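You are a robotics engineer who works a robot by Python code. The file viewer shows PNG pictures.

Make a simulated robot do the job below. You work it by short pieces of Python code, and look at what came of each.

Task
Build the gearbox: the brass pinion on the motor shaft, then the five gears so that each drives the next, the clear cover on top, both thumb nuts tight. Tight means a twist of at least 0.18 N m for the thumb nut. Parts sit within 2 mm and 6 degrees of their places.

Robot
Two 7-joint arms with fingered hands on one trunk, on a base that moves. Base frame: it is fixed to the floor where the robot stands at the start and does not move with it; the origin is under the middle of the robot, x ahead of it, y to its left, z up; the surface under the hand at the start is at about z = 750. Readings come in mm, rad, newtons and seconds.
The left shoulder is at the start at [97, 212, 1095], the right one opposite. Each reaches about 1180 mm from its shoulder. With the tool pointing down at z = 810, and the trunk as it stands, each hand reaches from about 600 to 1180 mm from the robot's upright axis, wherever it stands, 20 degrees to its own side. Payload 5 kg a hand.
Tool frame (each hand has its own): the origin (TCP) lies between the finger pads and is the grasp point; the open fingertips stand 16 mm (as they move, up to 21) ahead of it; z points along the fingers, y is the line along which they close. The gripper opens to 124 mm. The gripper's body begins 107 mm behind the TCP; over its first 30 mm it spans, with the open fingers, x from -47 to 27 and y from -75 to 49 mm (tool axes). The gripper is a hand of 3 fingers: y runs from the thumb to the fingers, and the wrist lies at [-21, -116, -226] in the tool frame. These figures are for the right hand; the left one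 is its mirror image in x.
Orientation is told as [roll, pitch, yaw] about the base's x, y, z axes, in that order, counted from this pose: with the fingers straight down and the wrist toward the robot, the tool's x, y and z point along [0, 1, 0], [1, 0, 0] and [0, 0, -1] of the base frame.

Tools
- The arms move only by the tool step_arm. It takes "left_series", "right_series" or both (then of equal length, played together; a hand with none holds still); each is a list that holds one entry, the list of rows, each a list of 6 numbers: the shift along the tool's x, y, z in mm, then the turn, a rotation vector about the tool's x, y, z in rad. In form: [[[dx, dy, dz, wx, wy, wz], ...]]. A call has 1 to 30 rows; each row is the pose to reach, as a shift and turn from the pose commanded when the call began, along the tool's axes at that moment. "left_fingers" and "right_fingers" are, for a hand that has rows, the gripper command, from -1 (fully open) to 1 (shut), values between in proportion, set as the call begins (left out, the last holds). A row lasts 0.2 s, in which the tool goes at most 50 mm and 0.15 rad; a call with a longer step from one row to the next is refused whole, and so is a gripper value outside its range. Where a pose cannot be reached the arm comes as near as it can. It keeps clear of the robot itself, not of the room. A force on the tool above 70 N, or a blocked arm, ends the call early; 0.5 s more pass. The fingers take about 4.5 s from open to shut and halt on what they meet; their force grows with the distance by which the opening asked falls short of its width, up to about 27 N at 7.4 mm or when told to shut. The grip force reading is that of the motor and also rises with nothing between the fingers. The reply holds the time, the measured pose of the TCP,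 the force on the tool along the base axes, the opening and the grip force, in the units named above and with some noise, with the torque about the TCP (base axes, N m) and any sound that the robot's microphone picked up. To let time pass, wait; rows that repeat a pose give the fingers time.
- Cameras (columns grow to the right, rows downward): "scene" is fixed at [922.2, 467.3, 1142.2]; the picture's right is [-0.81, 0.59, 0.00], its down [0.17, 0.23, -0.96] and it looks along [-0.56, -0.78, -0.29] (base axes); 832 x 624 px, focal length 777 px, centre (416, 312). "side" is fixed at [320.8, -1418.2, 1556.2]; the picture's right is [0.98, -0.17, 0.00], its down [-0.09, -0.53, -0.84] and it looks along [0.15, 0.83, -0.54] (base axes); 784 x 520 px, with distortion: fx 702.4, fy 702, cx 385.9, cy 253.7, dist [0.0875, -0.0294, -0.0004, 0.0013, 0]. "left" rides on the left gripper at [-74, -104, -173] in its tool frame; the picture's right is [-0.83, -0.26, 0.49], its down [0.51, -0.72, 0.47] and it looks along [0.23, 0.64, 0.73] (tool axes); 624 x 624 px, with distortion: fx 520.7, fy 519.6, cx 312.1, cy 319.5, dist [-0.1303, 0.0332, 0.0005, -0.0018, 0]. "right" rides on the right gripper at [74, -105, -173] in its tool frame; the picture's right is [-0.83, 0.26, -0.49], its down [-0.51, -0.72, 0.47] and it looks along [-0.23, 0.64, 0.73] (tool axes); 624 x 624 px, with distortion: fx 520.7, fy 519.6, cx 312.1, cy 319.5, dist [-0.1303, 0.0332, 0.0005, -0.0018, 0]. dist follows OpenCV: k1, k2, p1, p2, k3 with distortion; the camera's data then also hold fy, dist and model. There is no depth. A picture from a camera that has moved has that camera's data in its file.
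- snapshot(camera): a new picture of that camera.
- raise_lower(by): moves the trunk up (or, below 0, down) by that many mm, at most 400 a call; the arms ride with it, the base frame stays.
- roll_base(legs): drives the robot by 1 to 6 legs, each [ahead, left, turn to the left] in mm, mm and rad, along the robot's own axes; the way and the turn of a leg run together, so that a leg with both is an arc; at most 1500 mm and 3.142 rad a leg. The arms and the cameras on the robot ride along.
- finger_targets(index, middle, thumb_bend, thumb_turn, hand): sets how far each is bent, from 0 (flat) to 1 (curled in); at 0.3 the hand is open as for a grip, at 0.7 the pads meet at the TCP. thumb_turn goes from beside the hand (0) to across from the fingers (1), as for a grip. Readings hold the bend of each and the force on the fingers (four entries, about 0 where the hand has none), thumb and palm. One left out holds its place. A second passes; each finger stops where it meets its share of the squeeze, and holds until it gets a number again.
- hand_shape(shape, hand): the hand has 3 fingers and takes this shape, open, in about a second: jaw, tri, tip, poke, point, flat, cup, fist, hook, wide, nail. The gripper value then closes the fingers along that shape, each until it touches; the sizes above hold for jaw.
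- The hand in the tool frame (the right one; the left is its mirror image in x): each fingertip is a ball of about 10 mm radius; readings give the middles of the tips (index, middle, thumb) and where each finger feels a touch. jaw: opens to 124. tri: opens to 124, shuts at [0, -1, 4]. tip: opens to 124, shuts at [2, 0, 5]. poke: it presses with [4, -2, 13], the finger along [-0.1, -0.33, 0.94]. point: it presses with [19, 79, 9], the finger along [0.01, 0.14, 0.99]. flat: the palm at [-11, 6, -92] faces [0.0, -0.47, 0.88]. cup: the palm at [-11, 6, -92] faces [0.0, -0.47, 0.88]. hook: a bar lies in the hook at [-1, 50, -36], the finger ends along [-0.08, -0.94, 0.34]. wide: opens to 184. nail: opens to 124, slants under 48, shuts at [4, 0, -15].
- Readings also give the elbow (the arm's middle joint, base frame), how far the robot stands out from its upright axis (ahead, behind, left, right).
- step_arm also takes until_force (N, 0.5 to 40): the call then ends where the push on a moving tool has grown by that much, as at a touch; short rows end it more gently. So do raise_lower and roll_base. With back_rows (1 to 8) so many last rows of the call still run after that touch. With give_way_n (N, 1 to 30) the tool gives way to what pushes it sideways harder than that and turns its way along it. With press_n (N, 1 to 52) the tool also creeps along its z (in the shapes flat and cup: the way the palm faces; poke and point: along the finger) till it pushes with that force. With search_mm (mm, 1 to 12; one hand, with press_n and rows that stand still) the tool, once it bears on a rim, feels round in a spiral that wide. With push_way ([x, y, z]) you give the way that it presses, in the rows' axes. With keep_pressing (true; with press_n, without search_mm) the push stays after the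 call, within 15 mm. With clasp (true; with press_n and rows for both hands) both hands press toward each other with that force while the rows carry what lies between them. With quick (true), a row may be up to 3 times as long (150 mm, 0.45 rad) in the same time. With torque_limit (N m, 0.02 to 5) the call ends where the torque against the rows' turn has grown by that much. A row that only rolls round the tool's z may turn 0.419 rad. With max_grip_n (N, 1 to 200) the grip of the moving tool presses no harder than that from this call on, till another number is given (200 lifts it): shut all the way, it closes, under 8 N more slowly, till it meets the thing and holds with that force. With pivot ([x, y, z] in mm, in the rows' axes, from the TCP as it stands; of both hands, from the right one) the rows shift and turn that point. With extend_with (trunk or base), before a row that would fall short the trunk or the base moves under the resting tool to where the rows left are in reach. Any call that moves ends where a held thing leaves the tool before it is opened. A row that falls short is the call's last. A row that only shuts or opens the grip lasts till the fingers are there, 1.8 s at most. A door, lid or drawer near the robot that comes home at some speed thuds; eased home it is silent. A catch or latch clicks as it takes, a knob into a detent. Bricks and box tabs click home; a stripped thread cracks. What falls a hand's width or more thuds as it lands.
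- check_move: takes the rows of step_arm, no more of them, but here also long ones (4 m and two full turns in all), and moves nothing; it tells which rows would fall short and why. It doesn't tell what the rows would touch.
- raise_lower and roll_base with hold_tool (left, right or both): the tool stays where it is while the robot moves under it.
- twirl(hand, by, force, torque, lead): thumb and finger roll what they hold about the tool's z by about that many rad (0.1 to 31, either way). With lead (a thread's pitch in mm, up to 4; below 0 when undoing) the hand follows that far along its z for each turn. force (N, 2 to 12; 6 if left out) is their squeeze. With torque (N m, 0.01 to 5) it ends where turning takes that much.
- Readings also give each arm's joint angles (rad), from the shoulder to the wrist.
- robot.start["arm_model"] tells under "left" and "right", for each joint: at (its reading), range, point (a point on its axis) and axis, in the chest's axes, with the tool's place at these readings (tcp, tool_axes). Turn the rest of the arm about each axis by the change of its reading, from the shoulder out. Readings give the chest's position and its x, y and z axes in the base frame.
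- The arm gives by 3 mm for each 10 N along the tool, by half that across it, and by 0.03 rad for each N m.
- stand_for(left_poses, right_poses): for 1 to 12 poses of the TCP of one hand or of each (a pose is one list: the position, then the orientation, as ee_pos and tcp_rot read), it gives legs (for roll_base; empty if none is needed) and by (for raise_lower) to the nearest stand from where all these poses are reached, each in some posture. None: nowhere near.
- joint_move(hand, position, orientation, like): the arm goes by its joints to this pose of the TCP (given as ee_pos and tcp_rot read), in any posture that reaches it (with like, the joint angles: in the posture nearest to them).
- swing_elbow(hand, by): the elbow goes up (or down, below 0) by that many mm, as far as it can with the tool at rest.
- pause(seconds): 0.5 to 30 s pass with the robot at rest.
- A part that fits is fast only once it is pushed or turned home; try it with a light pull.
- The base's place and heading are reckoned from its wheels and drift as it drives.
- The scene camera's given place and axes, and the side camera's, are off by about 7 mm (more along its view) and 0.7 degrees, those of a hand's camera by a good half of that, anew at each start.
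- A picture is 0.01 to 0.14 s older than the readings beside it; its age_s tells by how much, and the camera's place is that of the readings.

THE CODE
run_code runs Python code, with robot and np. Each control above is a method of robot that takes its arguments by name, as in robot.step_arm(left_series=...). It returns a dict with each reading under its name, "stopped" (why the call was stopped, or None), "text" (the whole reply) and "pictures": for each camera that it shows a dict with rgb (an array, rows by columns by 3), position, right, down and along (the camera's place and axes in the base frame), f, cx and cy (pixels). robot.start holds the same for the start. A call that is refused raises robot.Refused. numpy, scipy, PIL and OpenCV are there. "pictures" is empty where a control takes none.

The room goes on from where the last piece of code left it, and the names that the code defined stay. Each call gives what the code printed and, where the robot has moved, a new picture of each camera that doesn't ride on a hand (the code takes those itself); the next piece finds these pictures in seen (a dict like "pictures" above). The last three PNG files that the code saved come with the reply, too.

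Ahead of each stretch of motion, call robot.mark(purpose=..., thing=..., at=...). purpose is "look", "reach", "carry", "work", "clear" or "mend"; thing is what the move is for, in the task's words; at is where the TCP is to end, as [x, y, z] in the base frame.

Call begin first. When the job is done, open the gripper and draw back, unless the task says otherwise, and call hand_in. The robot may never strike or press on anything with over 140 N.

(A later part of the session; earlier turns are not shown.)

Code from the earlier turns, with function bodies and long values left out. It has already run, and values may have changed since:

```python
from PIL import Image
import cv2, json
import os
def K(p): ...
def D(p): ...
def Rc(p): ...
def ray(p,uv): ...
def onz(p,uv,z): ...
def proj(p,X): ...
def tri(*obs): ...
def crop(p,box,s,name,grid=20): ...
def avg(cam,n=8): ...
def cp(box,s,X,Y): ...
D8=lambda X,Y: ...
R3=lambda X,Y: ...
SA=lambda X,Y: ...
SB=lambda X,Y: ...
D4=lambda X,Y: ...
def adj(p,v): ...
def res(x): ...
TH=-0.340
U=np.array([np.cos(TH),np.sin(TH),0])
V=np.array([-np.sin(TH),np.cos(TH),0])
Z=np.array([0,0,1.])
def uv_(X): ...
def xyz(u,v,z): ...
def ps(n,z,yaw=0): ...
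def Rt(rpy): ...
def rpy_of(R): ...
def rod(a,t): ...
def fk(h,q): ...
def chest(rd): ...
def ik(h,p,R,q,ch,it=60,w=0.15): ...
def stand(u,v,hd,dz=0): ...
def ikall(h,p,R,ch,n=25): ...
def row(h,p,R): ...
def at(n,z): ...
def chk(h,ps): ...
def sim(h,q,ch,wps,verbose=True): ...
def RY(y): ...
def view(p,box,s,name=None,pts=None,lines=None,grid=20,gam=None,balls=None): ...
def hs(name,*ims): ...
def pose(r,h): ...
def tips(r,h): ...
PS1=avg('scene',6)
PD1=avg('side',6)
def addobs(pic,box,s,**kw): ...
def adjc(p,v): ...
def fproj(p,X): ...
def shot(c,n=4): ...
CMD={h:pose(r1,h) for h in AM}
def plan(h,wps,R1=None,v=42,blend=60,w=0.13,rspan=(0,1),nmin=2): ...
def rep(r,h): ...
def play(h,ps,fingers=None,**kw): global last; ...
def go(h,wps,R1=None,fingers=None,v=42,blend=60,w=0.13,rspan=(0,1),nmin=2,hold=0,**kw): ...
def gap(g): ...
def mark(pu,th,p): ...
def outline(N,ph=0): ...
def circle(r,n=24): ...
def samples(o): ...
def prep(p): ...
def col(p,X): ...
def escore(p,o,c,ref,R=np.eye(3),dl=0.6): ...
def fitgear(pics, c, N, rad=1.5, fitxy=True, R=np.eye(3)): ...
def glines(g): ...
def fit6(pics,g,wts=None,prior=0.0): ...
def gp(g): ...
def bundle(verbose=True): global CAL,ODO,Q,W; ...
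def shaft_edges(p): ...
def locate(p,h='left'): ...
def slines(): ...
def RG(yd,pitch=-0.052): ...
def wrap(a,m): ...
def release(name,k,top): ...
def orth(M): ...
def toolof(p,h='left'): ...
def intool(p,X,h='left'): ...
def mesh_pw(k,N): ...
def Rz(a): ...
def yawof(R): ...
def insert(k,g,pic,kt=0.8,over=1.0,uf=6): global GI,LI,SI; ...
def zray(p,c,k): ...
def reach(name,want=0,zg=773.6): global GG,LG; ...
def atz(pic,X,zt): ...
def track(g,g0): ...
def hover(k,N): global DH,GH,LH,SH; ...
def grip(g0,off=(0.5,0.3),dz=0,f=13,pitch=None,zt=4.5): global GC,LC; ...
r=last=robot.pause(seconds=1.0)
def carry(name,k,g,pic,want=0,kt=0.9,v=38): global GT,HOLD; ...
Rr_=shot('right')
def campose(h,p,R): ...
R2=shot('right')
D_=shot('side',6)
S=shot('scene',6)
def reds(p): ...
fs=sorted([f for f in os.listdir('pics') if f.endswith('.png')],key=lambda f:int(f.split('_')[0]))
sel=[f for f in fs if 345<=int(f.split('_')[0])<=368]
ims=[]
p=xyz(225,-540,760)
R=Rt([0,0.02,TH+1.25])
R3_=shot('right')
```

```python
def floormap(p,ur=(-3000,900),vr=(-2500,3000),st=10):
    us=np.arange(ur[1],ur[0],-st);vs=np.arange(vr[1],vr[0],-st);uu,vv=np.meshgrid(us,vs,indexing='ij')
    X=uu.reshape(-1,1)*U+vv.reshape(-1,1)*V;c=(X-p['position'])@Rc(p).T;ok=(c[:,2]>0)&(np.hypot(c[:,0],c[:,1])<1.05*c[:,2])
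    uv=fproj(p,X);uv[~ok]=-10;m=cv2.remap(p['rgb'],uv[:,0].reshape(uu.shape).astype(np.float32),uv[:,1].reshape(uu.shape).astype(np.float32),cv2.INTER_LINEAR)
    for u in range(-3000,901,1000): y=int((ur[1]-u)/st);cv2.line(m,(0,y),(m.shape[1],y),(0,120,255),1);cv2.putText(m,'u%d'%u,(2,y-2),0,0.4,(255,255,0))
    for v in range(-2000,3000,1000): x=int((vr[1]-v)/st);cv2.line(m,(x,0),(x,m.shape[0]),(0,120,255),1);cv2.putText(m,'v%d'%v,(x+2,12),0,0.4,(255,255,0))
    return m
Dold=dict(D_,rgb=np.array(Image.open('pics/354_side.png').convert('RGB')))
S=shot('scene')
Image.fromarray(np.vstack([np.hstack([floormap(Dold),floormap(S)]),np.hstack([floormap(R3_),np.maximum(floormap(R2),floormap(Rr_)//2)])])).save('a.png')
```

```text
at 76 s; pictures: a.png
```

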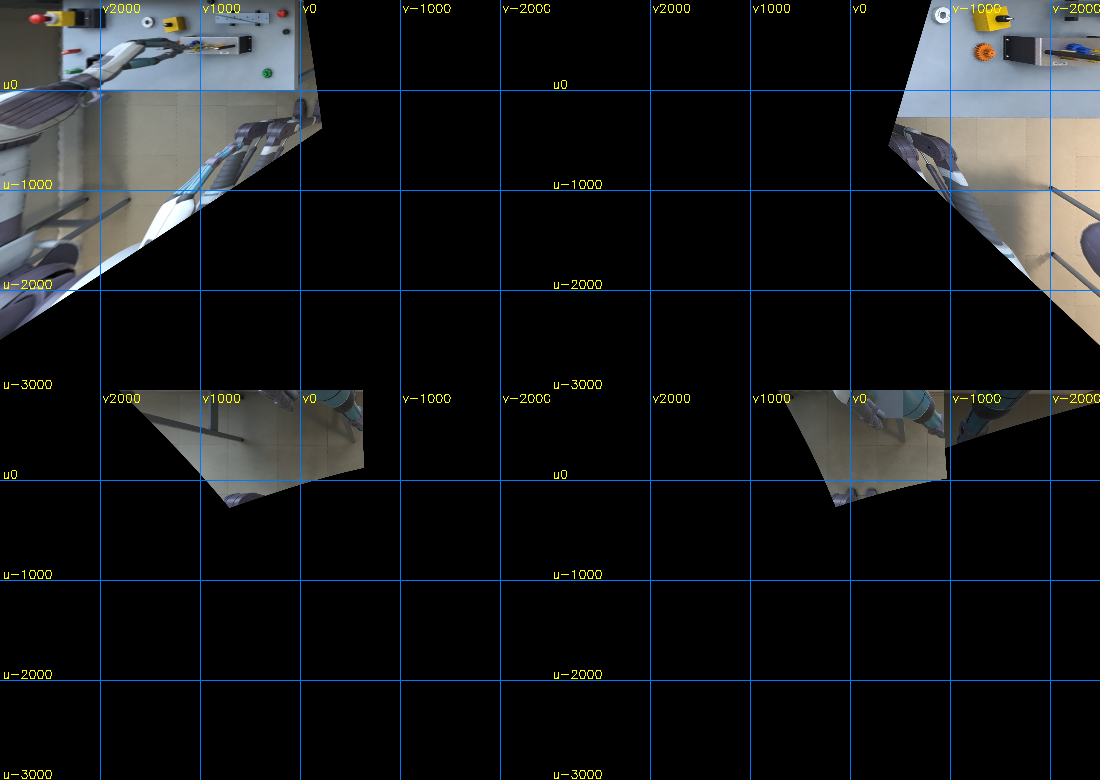

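```python
p=xyz(190,-540,780);R=Rt([0,0.0,TH+2.65])
sim('right',last['right_joint angles'],chest(last),[('  ',p,R)])
mark('mend','red gear',p)
go('right',[p],R)
R4=shot('right');print(reds(R4));view(R4,(0,0,624,624),1.6,'a.png',grid=50);
```

```text
[-0.11  1.55  0.52  2.19  2.01 -1.7  -2.04] 0.0 0.3 [ -73. -799. 1083.]
t 79.3 stop None | uvz [ 188.3 -540.8  778.3] err [-1.7 -0.8 -1.7] [-0.001  0.    -0.002] F [-0.7  0.3  0.5] T [-0.02 -0.03  0.02] gap 123.7 grip 0.0 [0.0, 0.1, 0.0, 0.1, 0.0, 0.1] tips [[8.3, 71.2, 3.8], [-15.2, 71.7, 4.5], [0.0, -72.1, 2.1]]
    {"right joints allow a turn about the tool's z of": [2.269, -1.396]}
[]
at 79 s; pictures: scene, side, a.png
```

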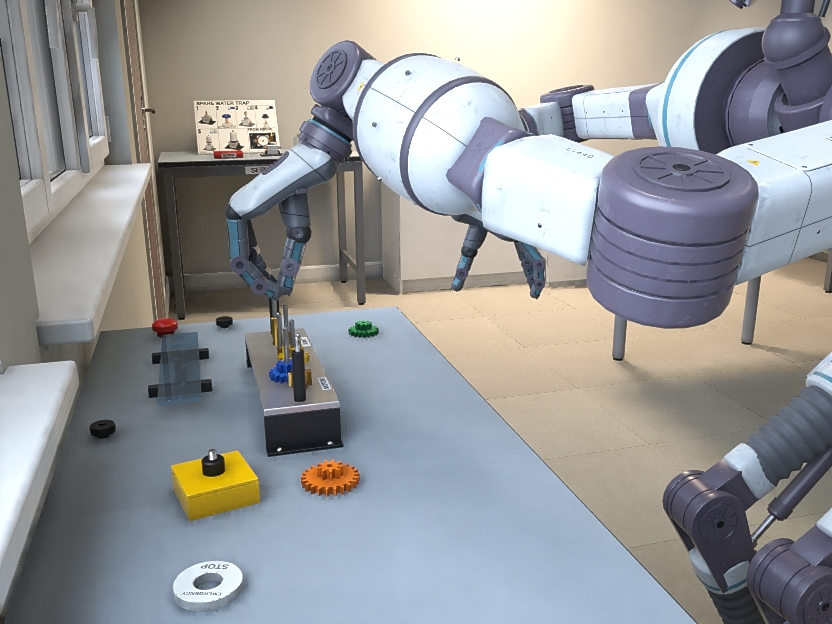

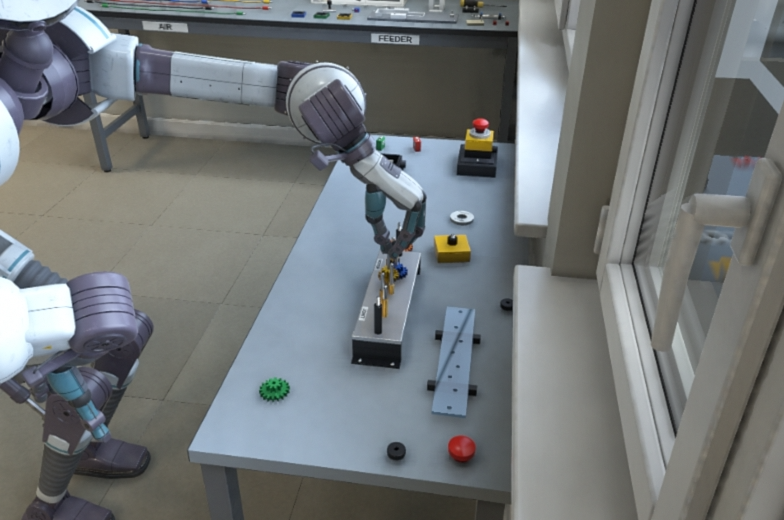

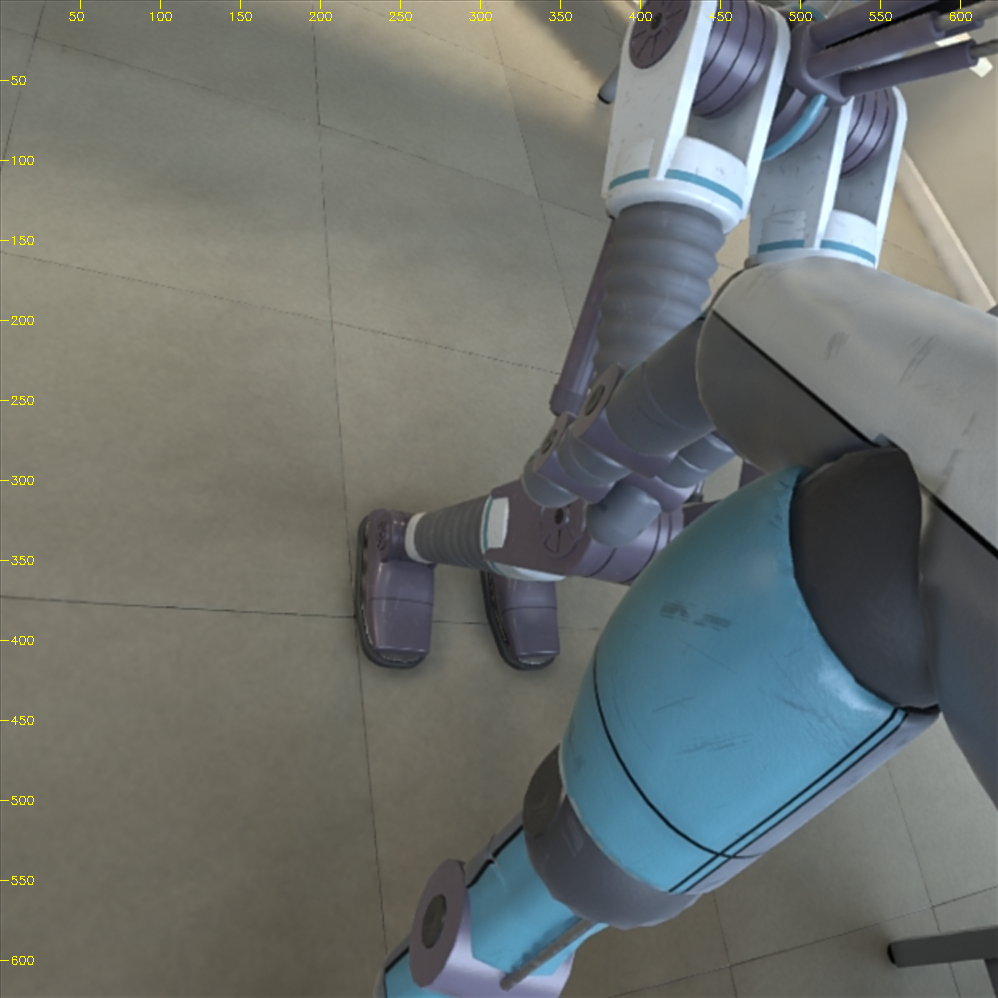

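```python
CMD['left']=pose(last,'left')
wp=[('a',xyz(480,150,930),RY(0.9)),('b',xyz(280,550,880),RY(2.0)),('c',xyz(80,680,760),RY(3.1))]
sim('left',last['left_joint angles'],chest(last),wp)
c=campose('left',wp[-1][1],wp[-1][2]);print(fproj(c,[xyz(u,v,10) for u,v in[(-350,150),(-350,700),(-800,150),(-800,950),(-1500,400),(-1500,1300)]]).round().tolist())
r=chk('left',[(p,R) for n,p,R in wp])
```

```text
a [ 2.39  0.95 -1.66  2.16  1.13 -1.88  2.02] 0.0 0.13 [ 201.  473. 1154.]
b [ 1.96  1.67 -1.33  2.08  1.13 -2.01  2.31] 23.4 0.0 [-109.  584. 1108.]
c [ 1.12  1.96 -1.13  1.79  1.71 -1.58  2.97] 5.1 0.0 [-159.  560. 1236.]
[[224.0, 490.0], [439.0, 363.0], [193.0, 344.0], [442.0, 175.0], [220.0, 165.0], [432.0, 12.0]]
left left hand would fall short: row 2, 3 (row 2: joint 1, 6 at its end (1 is at the shoulder); short by 123.0 mm and 0.297 rad; another posture of the arm reaches the last pose; with extend_with the robot looks for a place from which the rows are in reach)
left fingertips at the last pose, as now bent (base frame): [[302.0, 628.0, 757.0], [292.0, 604.0, 758.0], [309.0, 611.0, 759.0]]
at 79 s; pictures: scene, side
```

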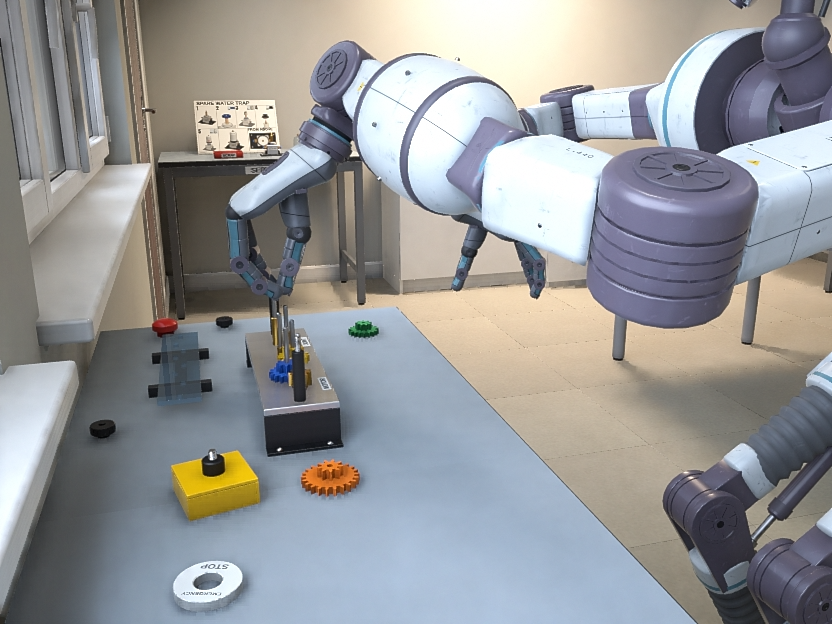

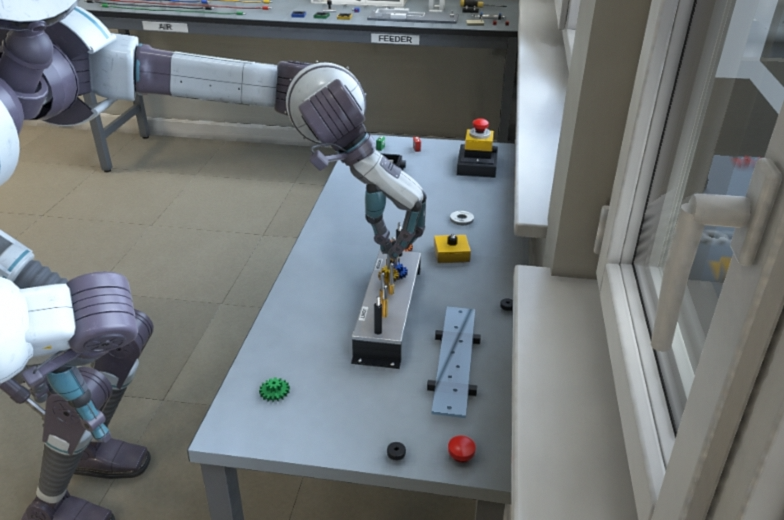

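```python
wp=[('a',xyz(185,-300,620),RY(2.6)),('b',xyz(170,160,590),RY(2.55))]
sim('right',last['right_joint angles'],chest(last),wp);print(uv_(last['left_elbow']),[uv_(campose('right',p,R)['position']).round() for n,p,R in wp])
r=chk('right',[(p,R) for n,p,R in wp])
if 'every row' in r['text']:
    mark('mend','red gear',wp[-1][1])
    go('right',[p for n,p,R in wp],wp[-1][2],blend=120)
    R5=shot('right');print(reds(R5));view(R5,(0,0,624,624),1.6,'a.png',grid=50)
```

```text
a [-0.76  2.26  0.67  2.23  1.99 -0.82 -1.73] 0.0 0.25 [ 220. -674. 1128.]
b [-1.15  2.57  1.26  1.96  1.62 -0.86 -0.83] 320.5 0.0 [ 307. -552. 1001.]
[ 356.627  220.662 1023.9  ] [array([ 237., -417.,  793.]), array([216.,  40., 763.])]
right every row is in reach
right fingertips at the last pose, as now bent (base frame): [[163.0, 146.0, 585.0], [183.0, 161.0, 584.0], [256.0, 36.0, 587.0]]
t 84.7 stop None | uvz [168.2 162.7 588.3] err [-1.8  2.7 -1.7] [-0.005  0.007  0.004] F [0.2 0.7 0.2] T [-0.02  0.   -0.02] gap 123.7 grip 0.1 [0.0, 0.0, 0.0, 0.0, 0.1, 0.0] tips [[8.3, 71.2, 3.8], [-15.2, 71.7, 4.5], [0.0, -72.1, 2.1]]
    {"right joints allow a turn about the tool's z of": [1.92, -2.618]}
[]
at 85 s; pictures: scene, side, a.png
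```

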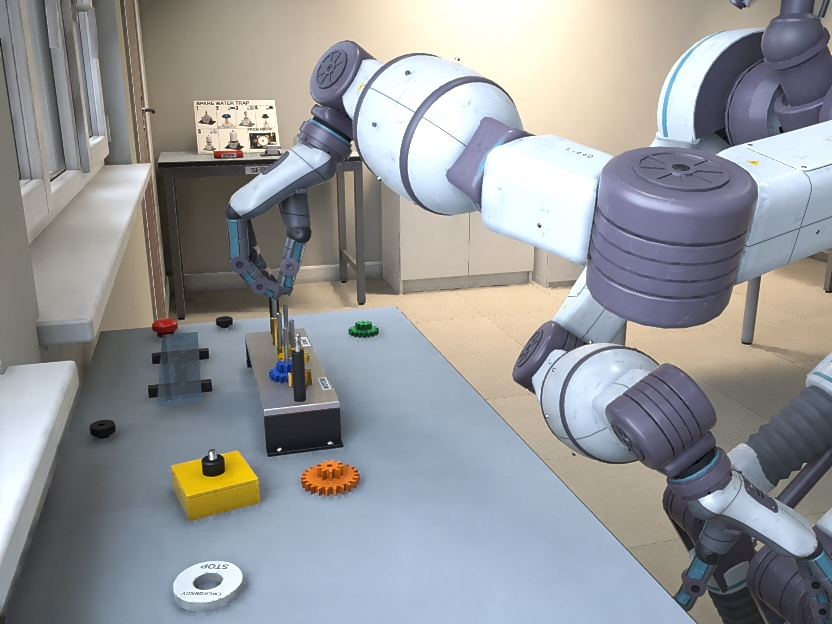

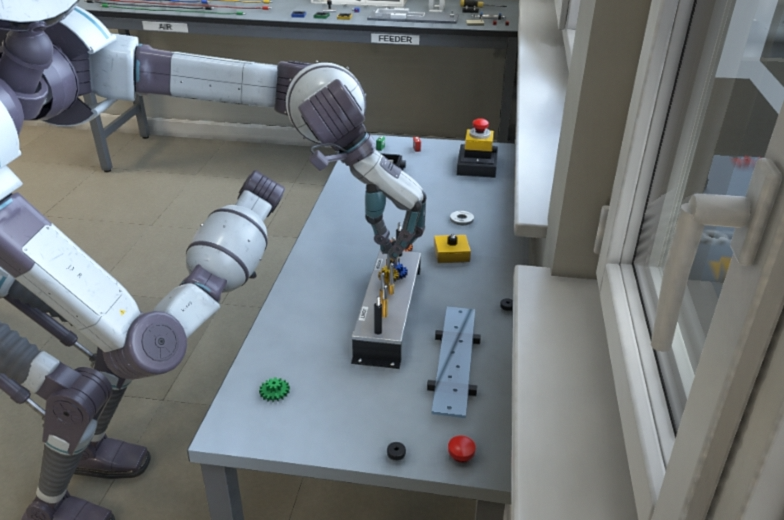

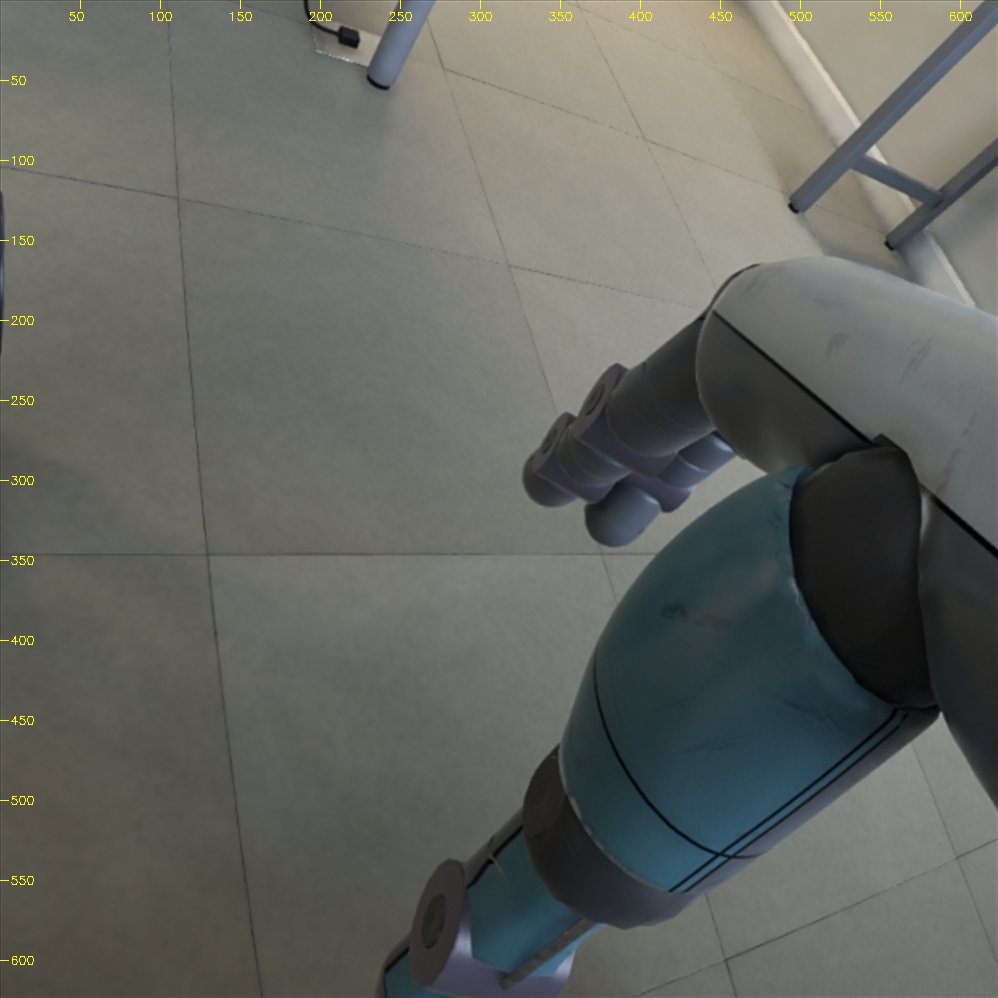

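```python
hm=np.zeros((624,624),np.uint8)
cv2.fillPoly(hm,[(np.array([(375,998),(430,870),(520,810),(560,740),(600,630),(650,560),(600,552),(580,505),(520,495),(540,425),(620,360),(705,310),(745,265),(830,252),(998,315),(998,805),(940,715),(700,895),(690,930),(600,935),(560,998)])/1.6).astype(np.int32)],1)
def fl(p,hand=True):
    im=p['rgb'].astype(int);ok=(im[...,0]>=im[...,2]-1)&(im[...,1]>=im[...,2]+1)&(im[...,0]>=im[...,1]-12)
    if hand: ok&=hm==0
    ok=cv2.morphologyEx(ok.astype(np.uint8),cv2.MORPH_CLOSE,np.ones((3,3)))>0
    return dict(p,rgb=(p['rgb']*ok[...,None]).astype(np.uint8))
Dn=shot('side');S=shot('scene')
FL=[fl(Dold,0),fl(D_,0),fl(Dn,0),fl(S,0),fl(Rr_),fl(R2),fl(R3_),fl(R4),fl(R5)]
Image.fromarray(np.max([floormap(p,(-2500,950),(-2500,2700),4) for p in FL],0)).save('a.png')
print(reds(Dn),reds(S))
```

```text
[([114.0, 0.0], 2), ([265.0, 8.0], 9), ([480.0, 124.0], 168), ([417.0, 144.0], 55), ([747.0, 160.0], 3), ([409.0, 249.0], 9), ([461.0, 448.0], 583)] [([228.0, 153.0], 135), ([164.0, 325.0], 334), ([330.0, 478.0], 1442)]
at 85 s; pictures: a.png
```

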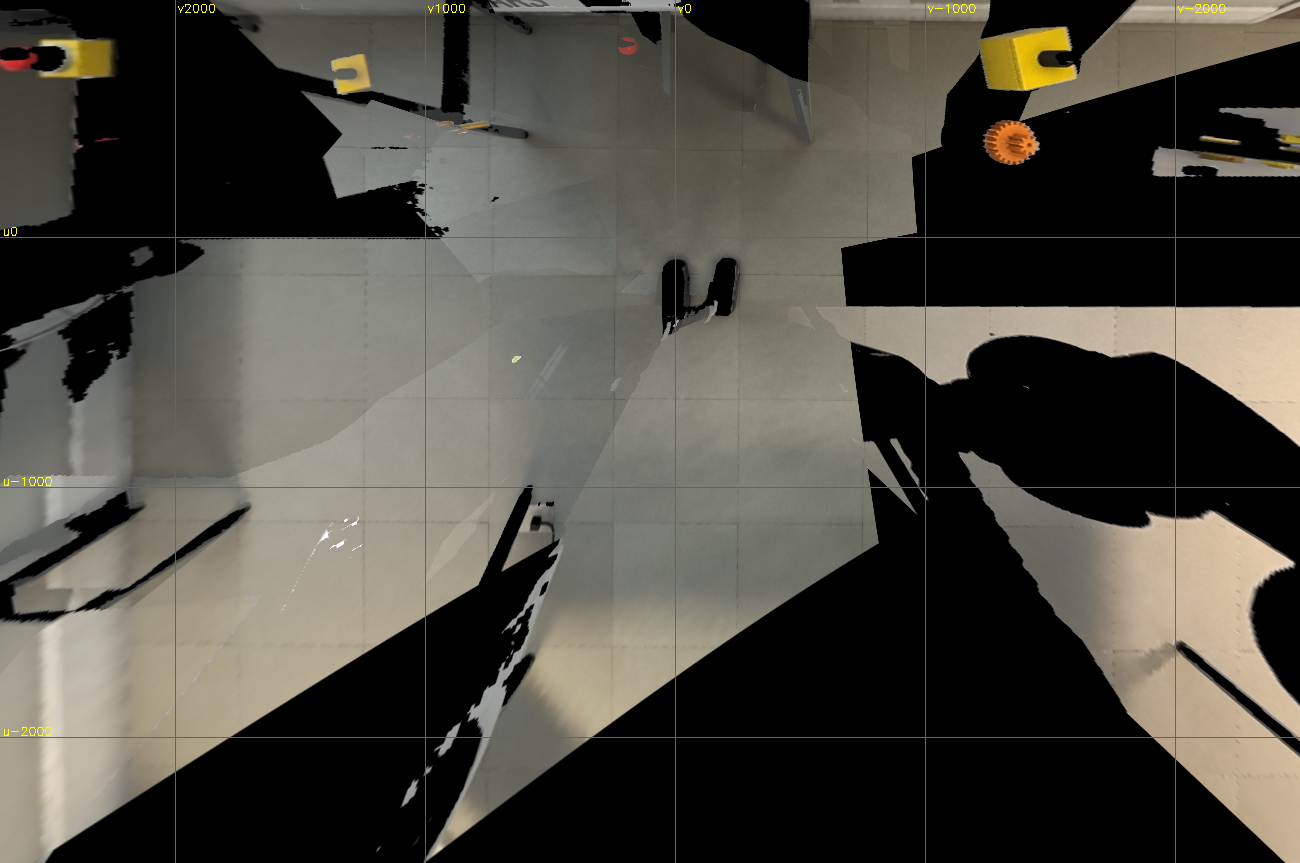

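```python
p=xyz(170,160,520);R=Rt([0,-0.2,TH+1.15])
r=chk('right',[(p,R)]);print(last['right_joint angles'],uv_(last['right_elbow']))
if 'every row' in r['text']:
    mark('mend','red gear',p)
    go('right',[p],R)
    R6=shot('right');print(reds(R6));view(R6,(0,0,624,624),1.6,'a.png',grid=50)
```

```text
right every row is in reach
right fingertips at the last pose, as now bent (base frame): [[255.0, 151.0, 529.0], [274.0, 135.0, 529.0], [164.0, 43.0, 503.0]]
[1.22, 0.03, -1.241, 1.756, 1.194, -1.599, -1.065] [ 176.301 -298.387  704.8  ]
t 87.8 stop None | uvz [169.5 159.7 519.8] err [-0.5 -0.3 -0.2] [-0.    -0.001 -0.002] F [ 0.6 -0.2  0.2] T [-0.04 -0.    0.03] gap 123.7 grip 0.0 [0.1, 0.0, 0.1, 0.0, 0.0, 0.0] tips [[8.3, 71.2, 3.8], [-15.2, 71.7, 4.5], [0.0, -72.1, 2.1]]
    {"right joints allow a turn about the tool's z of": [0.175, -4.189]}
[([298.0, 82.0], 6)]
at 88 s; pictures: scene, side, a.png
```

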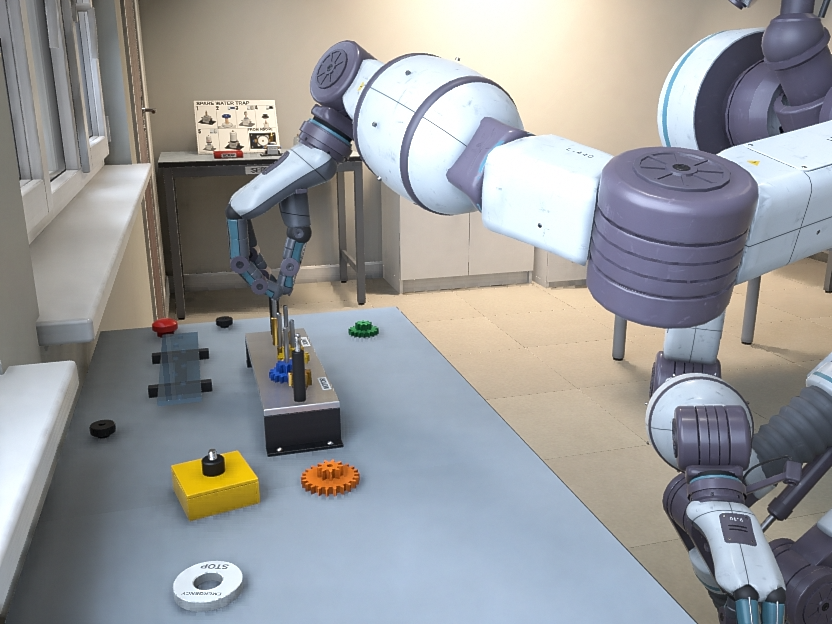

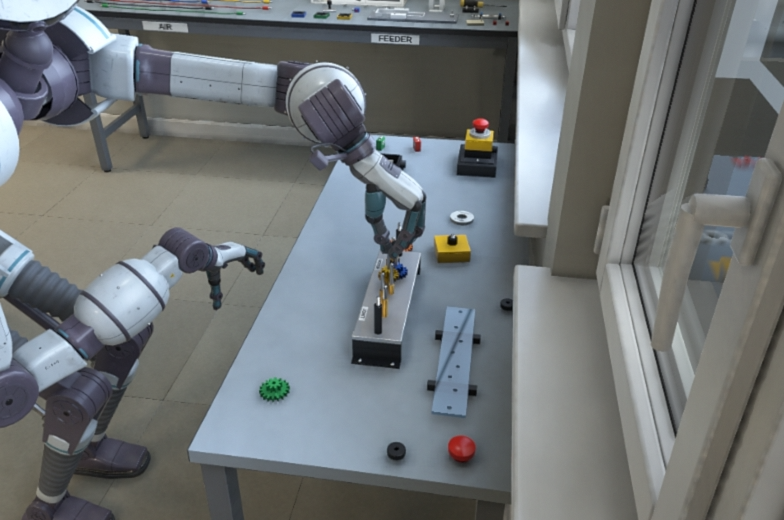

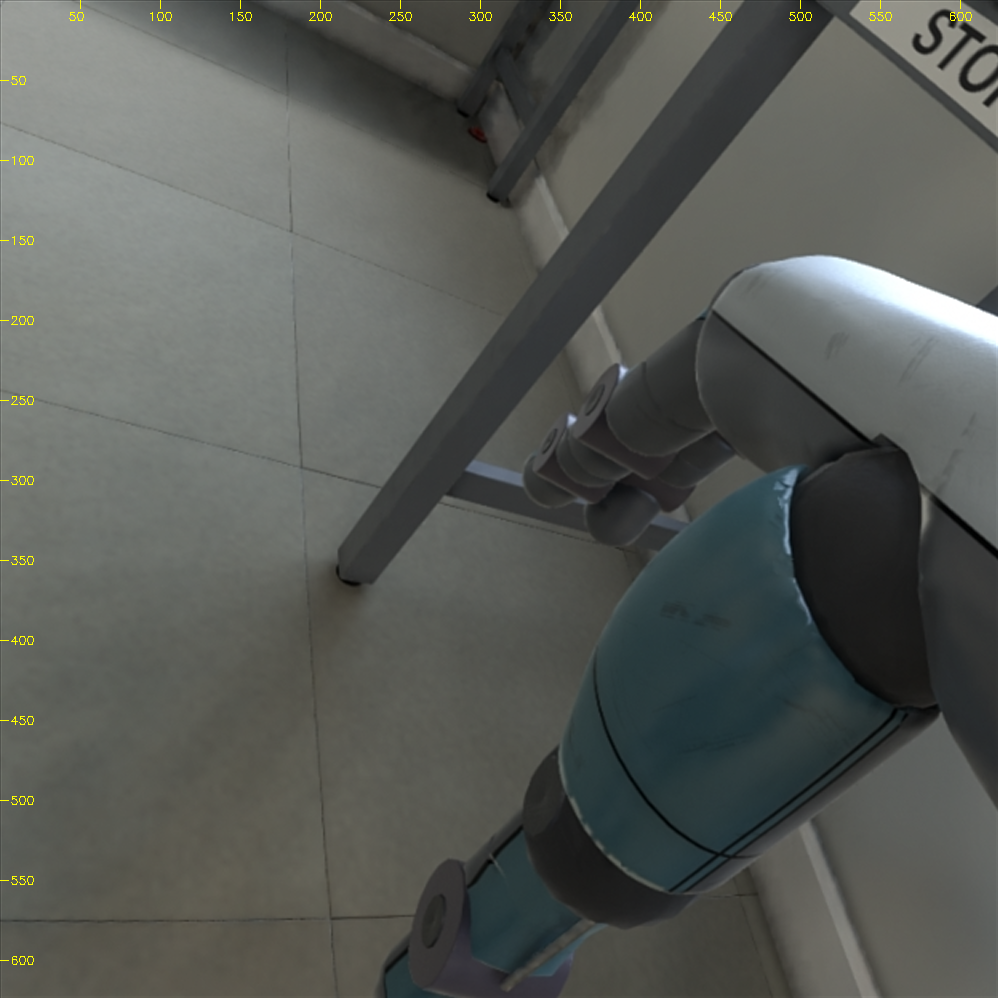

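```python
R6=shot('right',12)
D_=shot('side',6)
hs('a.png',view(R6,(260,20,360,140),8,gam=0.55,grid=10))
view(dict(D_,rgb=PD1['rgb']),(60,0,540,190),3,'b.png',gam=0.7)
for n,uv,z in[('gear',(298,83),8),('rear leg',(289,71),0),('front leg',(308,124),0),('skirt',(309,104),0),('skirt',(340,180),0),('skirt back',(250,42),0),('skirt back',(283,62),0),('tbl leg',(220,362),0),('skirt',(480,580),0)]: print(n,uv_(onz(R6,uv,z)).round())
for n,uv,z in[('leg L',(107,170),0),('top front',(400,27),750),('top front',(400,27),900),('apron bottom',(400,43),650),('tbl end',(353,134),750),('tbl end',(513,143),750)]: print(n,uv_(onz(D_,uv,z)).round())
```

```text
gear [ 856. 1998.    8.]
rear leg [ 839. 2102.    0.]
front leg [ 838. 1686.    0.]
skirt [ 884. 1866.    0.]
skirt [ 894. 1387.    0.]
skirt back [ 673. 2203.    0.]
skirt back [ 823. 2169.    0.]
tbl leg [405. 583.   0.]
skirt [883. 186.   0.]
leg L [-1094.  1717.     0.]
top front [ 361. 1776.  750.]
top front [ 438. 1216.  900.]
apron bottom [ 346. 1892.  650.]
tbl end [385. 631. 750.]
tbl end [841. 636. 750.]
at 88 s; pictures: a.png, b.png
```

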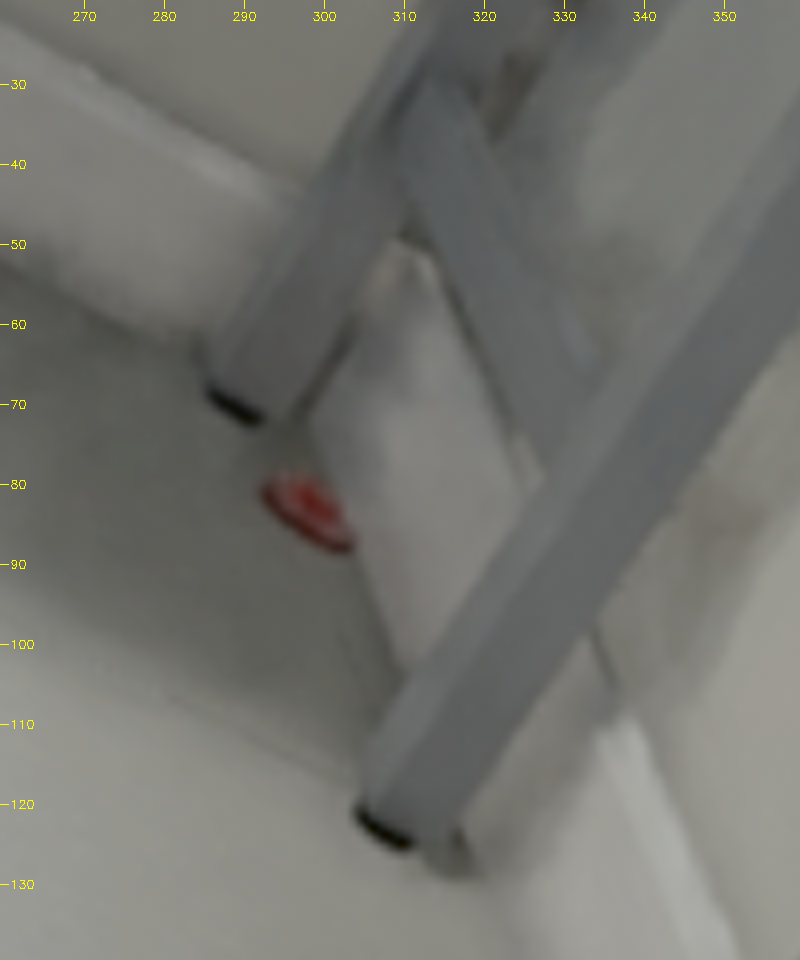

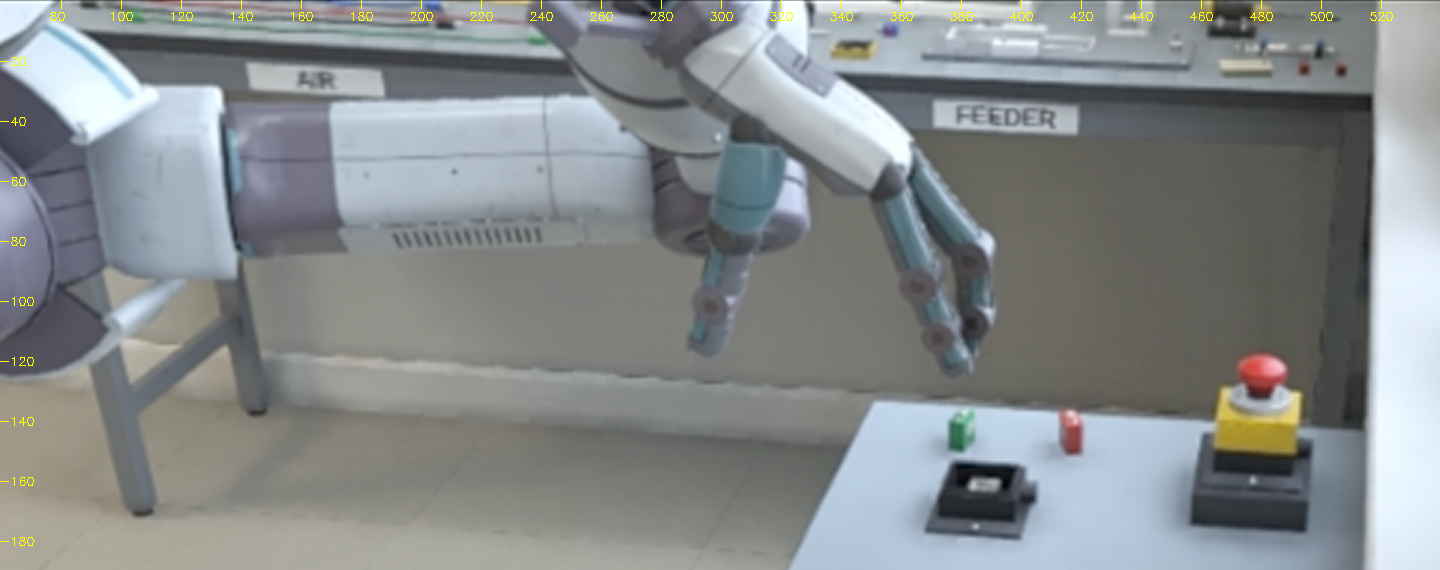

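```python
BOX={'table':(377,880,-555,635,640,752),'tlegL':(385,425,575,615,0,750),'tlegR':(385,425,-535,-495,0,750),'gearbox':(574,658,-340,-40,750,875),'wall':(884,1000,-3000,3000,0,2500),'sill':(835,900,-38,1500,845,877),
'bench':(-1130,880,1660,2200,660,780),'items':(-1130,880,1720,2200,780,950),'bleg':(818,858,1680,1725,0,700),'bleg2':(818,858,2100,2145,0,700),'bar':(823,853,1700,2120,145,185),'back':(-3000,900,2185,2400,0,2500),'bench2':(-1750,-950,-2050,630,0,900),'floor':(-3000,3000,-3000,3000,-100,0)}
def armpts(h,q,ch):
    c,C=ch;p,R,ax,pt=fk(h,q);pt=pt@C.T+c;p=C@p+c;R=C@R;sx=1 if h=='right' else -1;T=lambda x,y,z:p+R@[sx*x,y,z];o=[]
    for nm,a,b,r_ in[('upper',pt[1],pt[3],68),('elbow',pt[3],pt[3],78),('link',pt[3],pt[4],55),('fore',pt[4]*.8+pt[5]*.2,pt[4]*.5+pt[5]*.5,82),('wrist',pt[5],pt[6],55),('palm',pt[6],T(-10,30,-105),35),('cam',T(74,-105,-173),T(74,-105,-173),30)]:
        o+=[(h[0]+nm,a+(b-a)*t,r_) for t in np.linspace(0,1,max(1,int(np.linalg.norm(b-a)/30)+1))]
    return o
def clear(pts,n=3):
    X=np.array([uv_(p) for _,p,_ in pts]);r_=np.array([r for _,_,r in pts]);out=[]
    for k,b in BOX.items():
        b=np.array(b).reshape(3,2);d=np.linalg.norm(np.maximum(0,np.maximum(b[:,0]-X,X-b[:,1])),axis=1)-r_;i=d.argmin();out.append((int(d[i]),k,pts[i][0]))
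    return sorted(out)[:n]
def base(r): b=r['robot x, y, heading'];return np.array(b,float)
def legto(b,u,v,hd):
    th=TH+hd-b[2];d=Rz(-b[2]-th/2)@(xyz(u,v,0)-np.r_[b[:2],0])/np.sinc(th/2/np.pi);return [float(d[0]),float(d[1]),float(th)]
def after(b,leg,f=1):
    th=leg[2]*f;d=Rz(b[2]+th/2)@np.array([leg[0],leg[1],0])*f*np.sinc(th/2/np.pi);return np.r_[b[:2]+d[:2],b[2]+th]
def moved(pts,b0,b1): M=Rz(b1[2]-b0[2]);return [(n,M@(p-np.r_[b0[:2],0])+np.r_[b1[:2],0],r_) for n,p,r_ in pts]
def route(pts,b0,wps):
    b=b0;legs=[]
    for w in wps:
        l=legto(b,*w);legs.append(l);print(w,np.round(l,2),min((clear(moved(pts,b0,after(b,l,f))) for f in np.linspace(0.1,1,10))));b=after(b,l)
    return legs
ch=chest(last);b0=base(last);print(uv_(np.r_[b0[:2],0]),last['stands out'],last['right_joint angles'],uv_(last['right_elbow']))
wp=[('a',xyz(520,120,960),RY(0.2)),('b',xyz(330,520,940),RY(0.55)),('c',xyz(-10,700,880),RY(0.9))]
sim('left',last['left_joint angles'],ch,wp);r=chk('left',[(p,R) for n,p,R in wp])
ql=last['left_joint angles']
for n,p,R in wp: ql=ik('left',p,R,ql,ch)[0]
pts=armpts('left',ql,ch)+armpts('right',last['right_joint angles'],ch)
legs=route(pts,b0,[(-230,550,0.5),(30,1080,1.4)])
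```

```text
[-196.675 -108.5      0.   ] [880.0, 296.0, 413.0, 340.0] [0.579, 0.147, -1.002, 2.026, 0.155, -1.042, -0.141] [-102.043 -359.829  621.1  ]
a [ 2.2   1.02 -1.37  2.13  1.06 -1.56  1.27] 0.0 0.38 [ 180.  493. 1105.]
b [ 1.84  1.91 -1.14  2.16  1.21 -1.17  0.94] 0.0 0.26 [-214.  567. 1154.]
c [ 1.92  2.56 -1.55  2.11  1.34 -0.78  0.62] 0.0 0.0 [-467.  396. 1201.]
left every row is in reach
left fingertips at the last pose, as now bent (base frame): [[236.0, 654.0, 877.0], [223.0, 676.0, 878.0], [218.0, 658.0, 879.0]]
(-230, 550, 0.5) [131.68 653.15   0.5 ] [(162, 'table', 'rpalm'), (350, 'tlegL', 'rpalm'), (409, 'gearbox', 'rwrist')]
(30, 1080, 1.4) [602.48 100.15   0.9 ] [(100, 'table', 'relbow'), (116, 'tlegL', 'relbow'), (254, 'items', 'lpalm')]
at 88 s; pictures: scene, side
```

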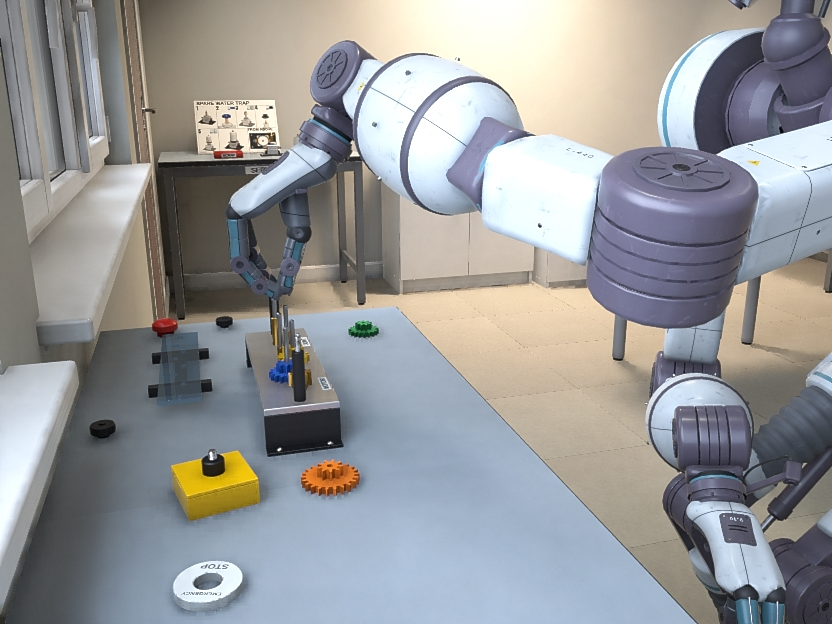

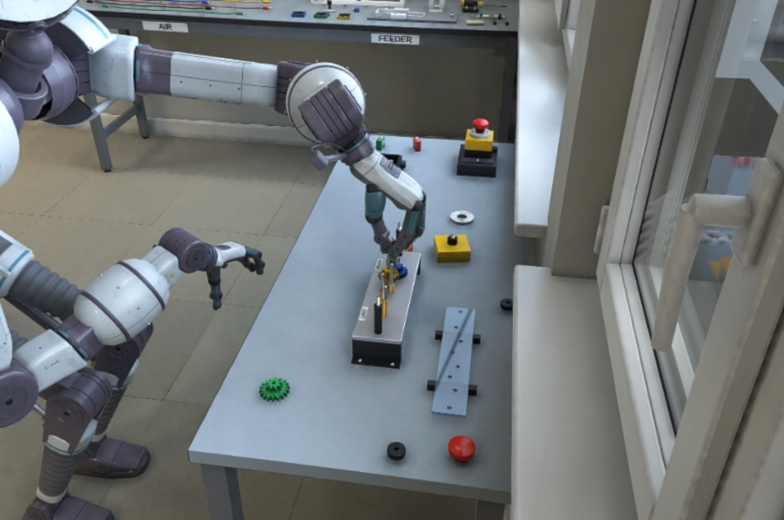

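```python
GEAR=xyz(856,1998,19);B_HOME=b0.copy()
mark('mend','red gear',GEAR)
p=CMD['left'][0]
go('left',[p+Z*35]+[p_ for n,p_,R in wp],wp[-1][2],blend=150,v=48,fingers=gap(30))
ch=chest(last);b0=base(last);pts=armpts('left',last['left_joint angles'],ch)+armpts('right',last['right_joint angles'],ch)
print(last['stands out'],last['left_joint angles'])
legs=route(pts,b0,[(-240,560,0.5),(20,1080,1.4)])
def state(r):
    for h in CMD: CMD[h]=pose(r,h)
    b=base(r);c,C=chest(r);print('t',r['time_s'],r['stopped'],'base',uv_(np.r_[b[:2],0]).round(),round(b[2]-TH,3),'chest',uv_(c).round(),'bow',np.degrees(np.arccos(C[2,2])).round(1),'out',r['stands out'],r['trunk travel left (down, up)'])
    for h in CMD: print(h,uv_(CMD[h][0]).round(),(rpy_of(CMD[h][1])-[0,0,TH]).round(2),r[h+'_joint angles'],'elbow',uv_(r[h+'_elbow']).round(),clear(armpts(h,r[h+'_joint angles'],(c,C))))
if not last['stopped']:
    last=robot.roll_base(legs=legs);state(last)
    hs('a.png',shot('left')['rgb'],shot('right')['rgb'])
```

```text
t 93.9 stop None | uvz [-11.  697.6 881.1] err [-1.  -2.4  1.1] [ 0.004 -0.    -0.001] F [-0.6  0.1  1.2] T [-0.02 -0.02  0.  ] gap 30.5 grip 0.1 [0.1, 0.0, 0.0, 0.0, 0.0, 0.0] tips [[-13.1, 23.4, 5.1], [11.7, 24.4, 3.7], [0.2, -26.2, 3.4]]
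    {"left joints allow a turn about the tool's z of": [3.491, -2.443]}
[429.0, 364.0, 880.0, 339.0] [2.306, 2.562, -1.543, 2.11, 1.239, -1.112, 0.496]
(-240, 560, 0.5) [124.38 665.44   0.5 ] [(163, 'table', 'rpalm'), (349, 'tlegL', 'rpalm'), (404, 'bench2', 'lelbow')]
(20, 1080, 1.4) [594.06  94.13   0.9 ] [(113, 'table', 'relbow'), (129, 'tlegL', 'relbow'), (250, 'items', 'lpalm')]
t 103.4 None base [  -1. 1102.    0.] 1.449 chest [  11. 1178. 1107.] bow 35.7 out [428.0, 364.0, 879.0, 340.0] [-284.0, 279.0]
left [-775. 1383.  882.] [0.01 0.   2.35] [2.3, 2.56, -1.543, 2.112, 1.239, -1.115, 0.499] elbow [-534.  883. 1055.] [(290, 'items', 'lpalm'), (300, 'bench', 'lpalm'), (432, 'bench2', 'lelbow')]
right [-221. 1496.  520.] [-0.  -0.2  2.6] [0.581, 0.143, -1.004, 2.026, 0.152, -1.044, -0.141] elbow [ 263. 1162.  617.] [(119, 'bench', 'rpalm'), (224, 'items', 'rpalm'), (462, 'table', 'relbow')]
at 103 s; pictures: scene, side, a.png
```

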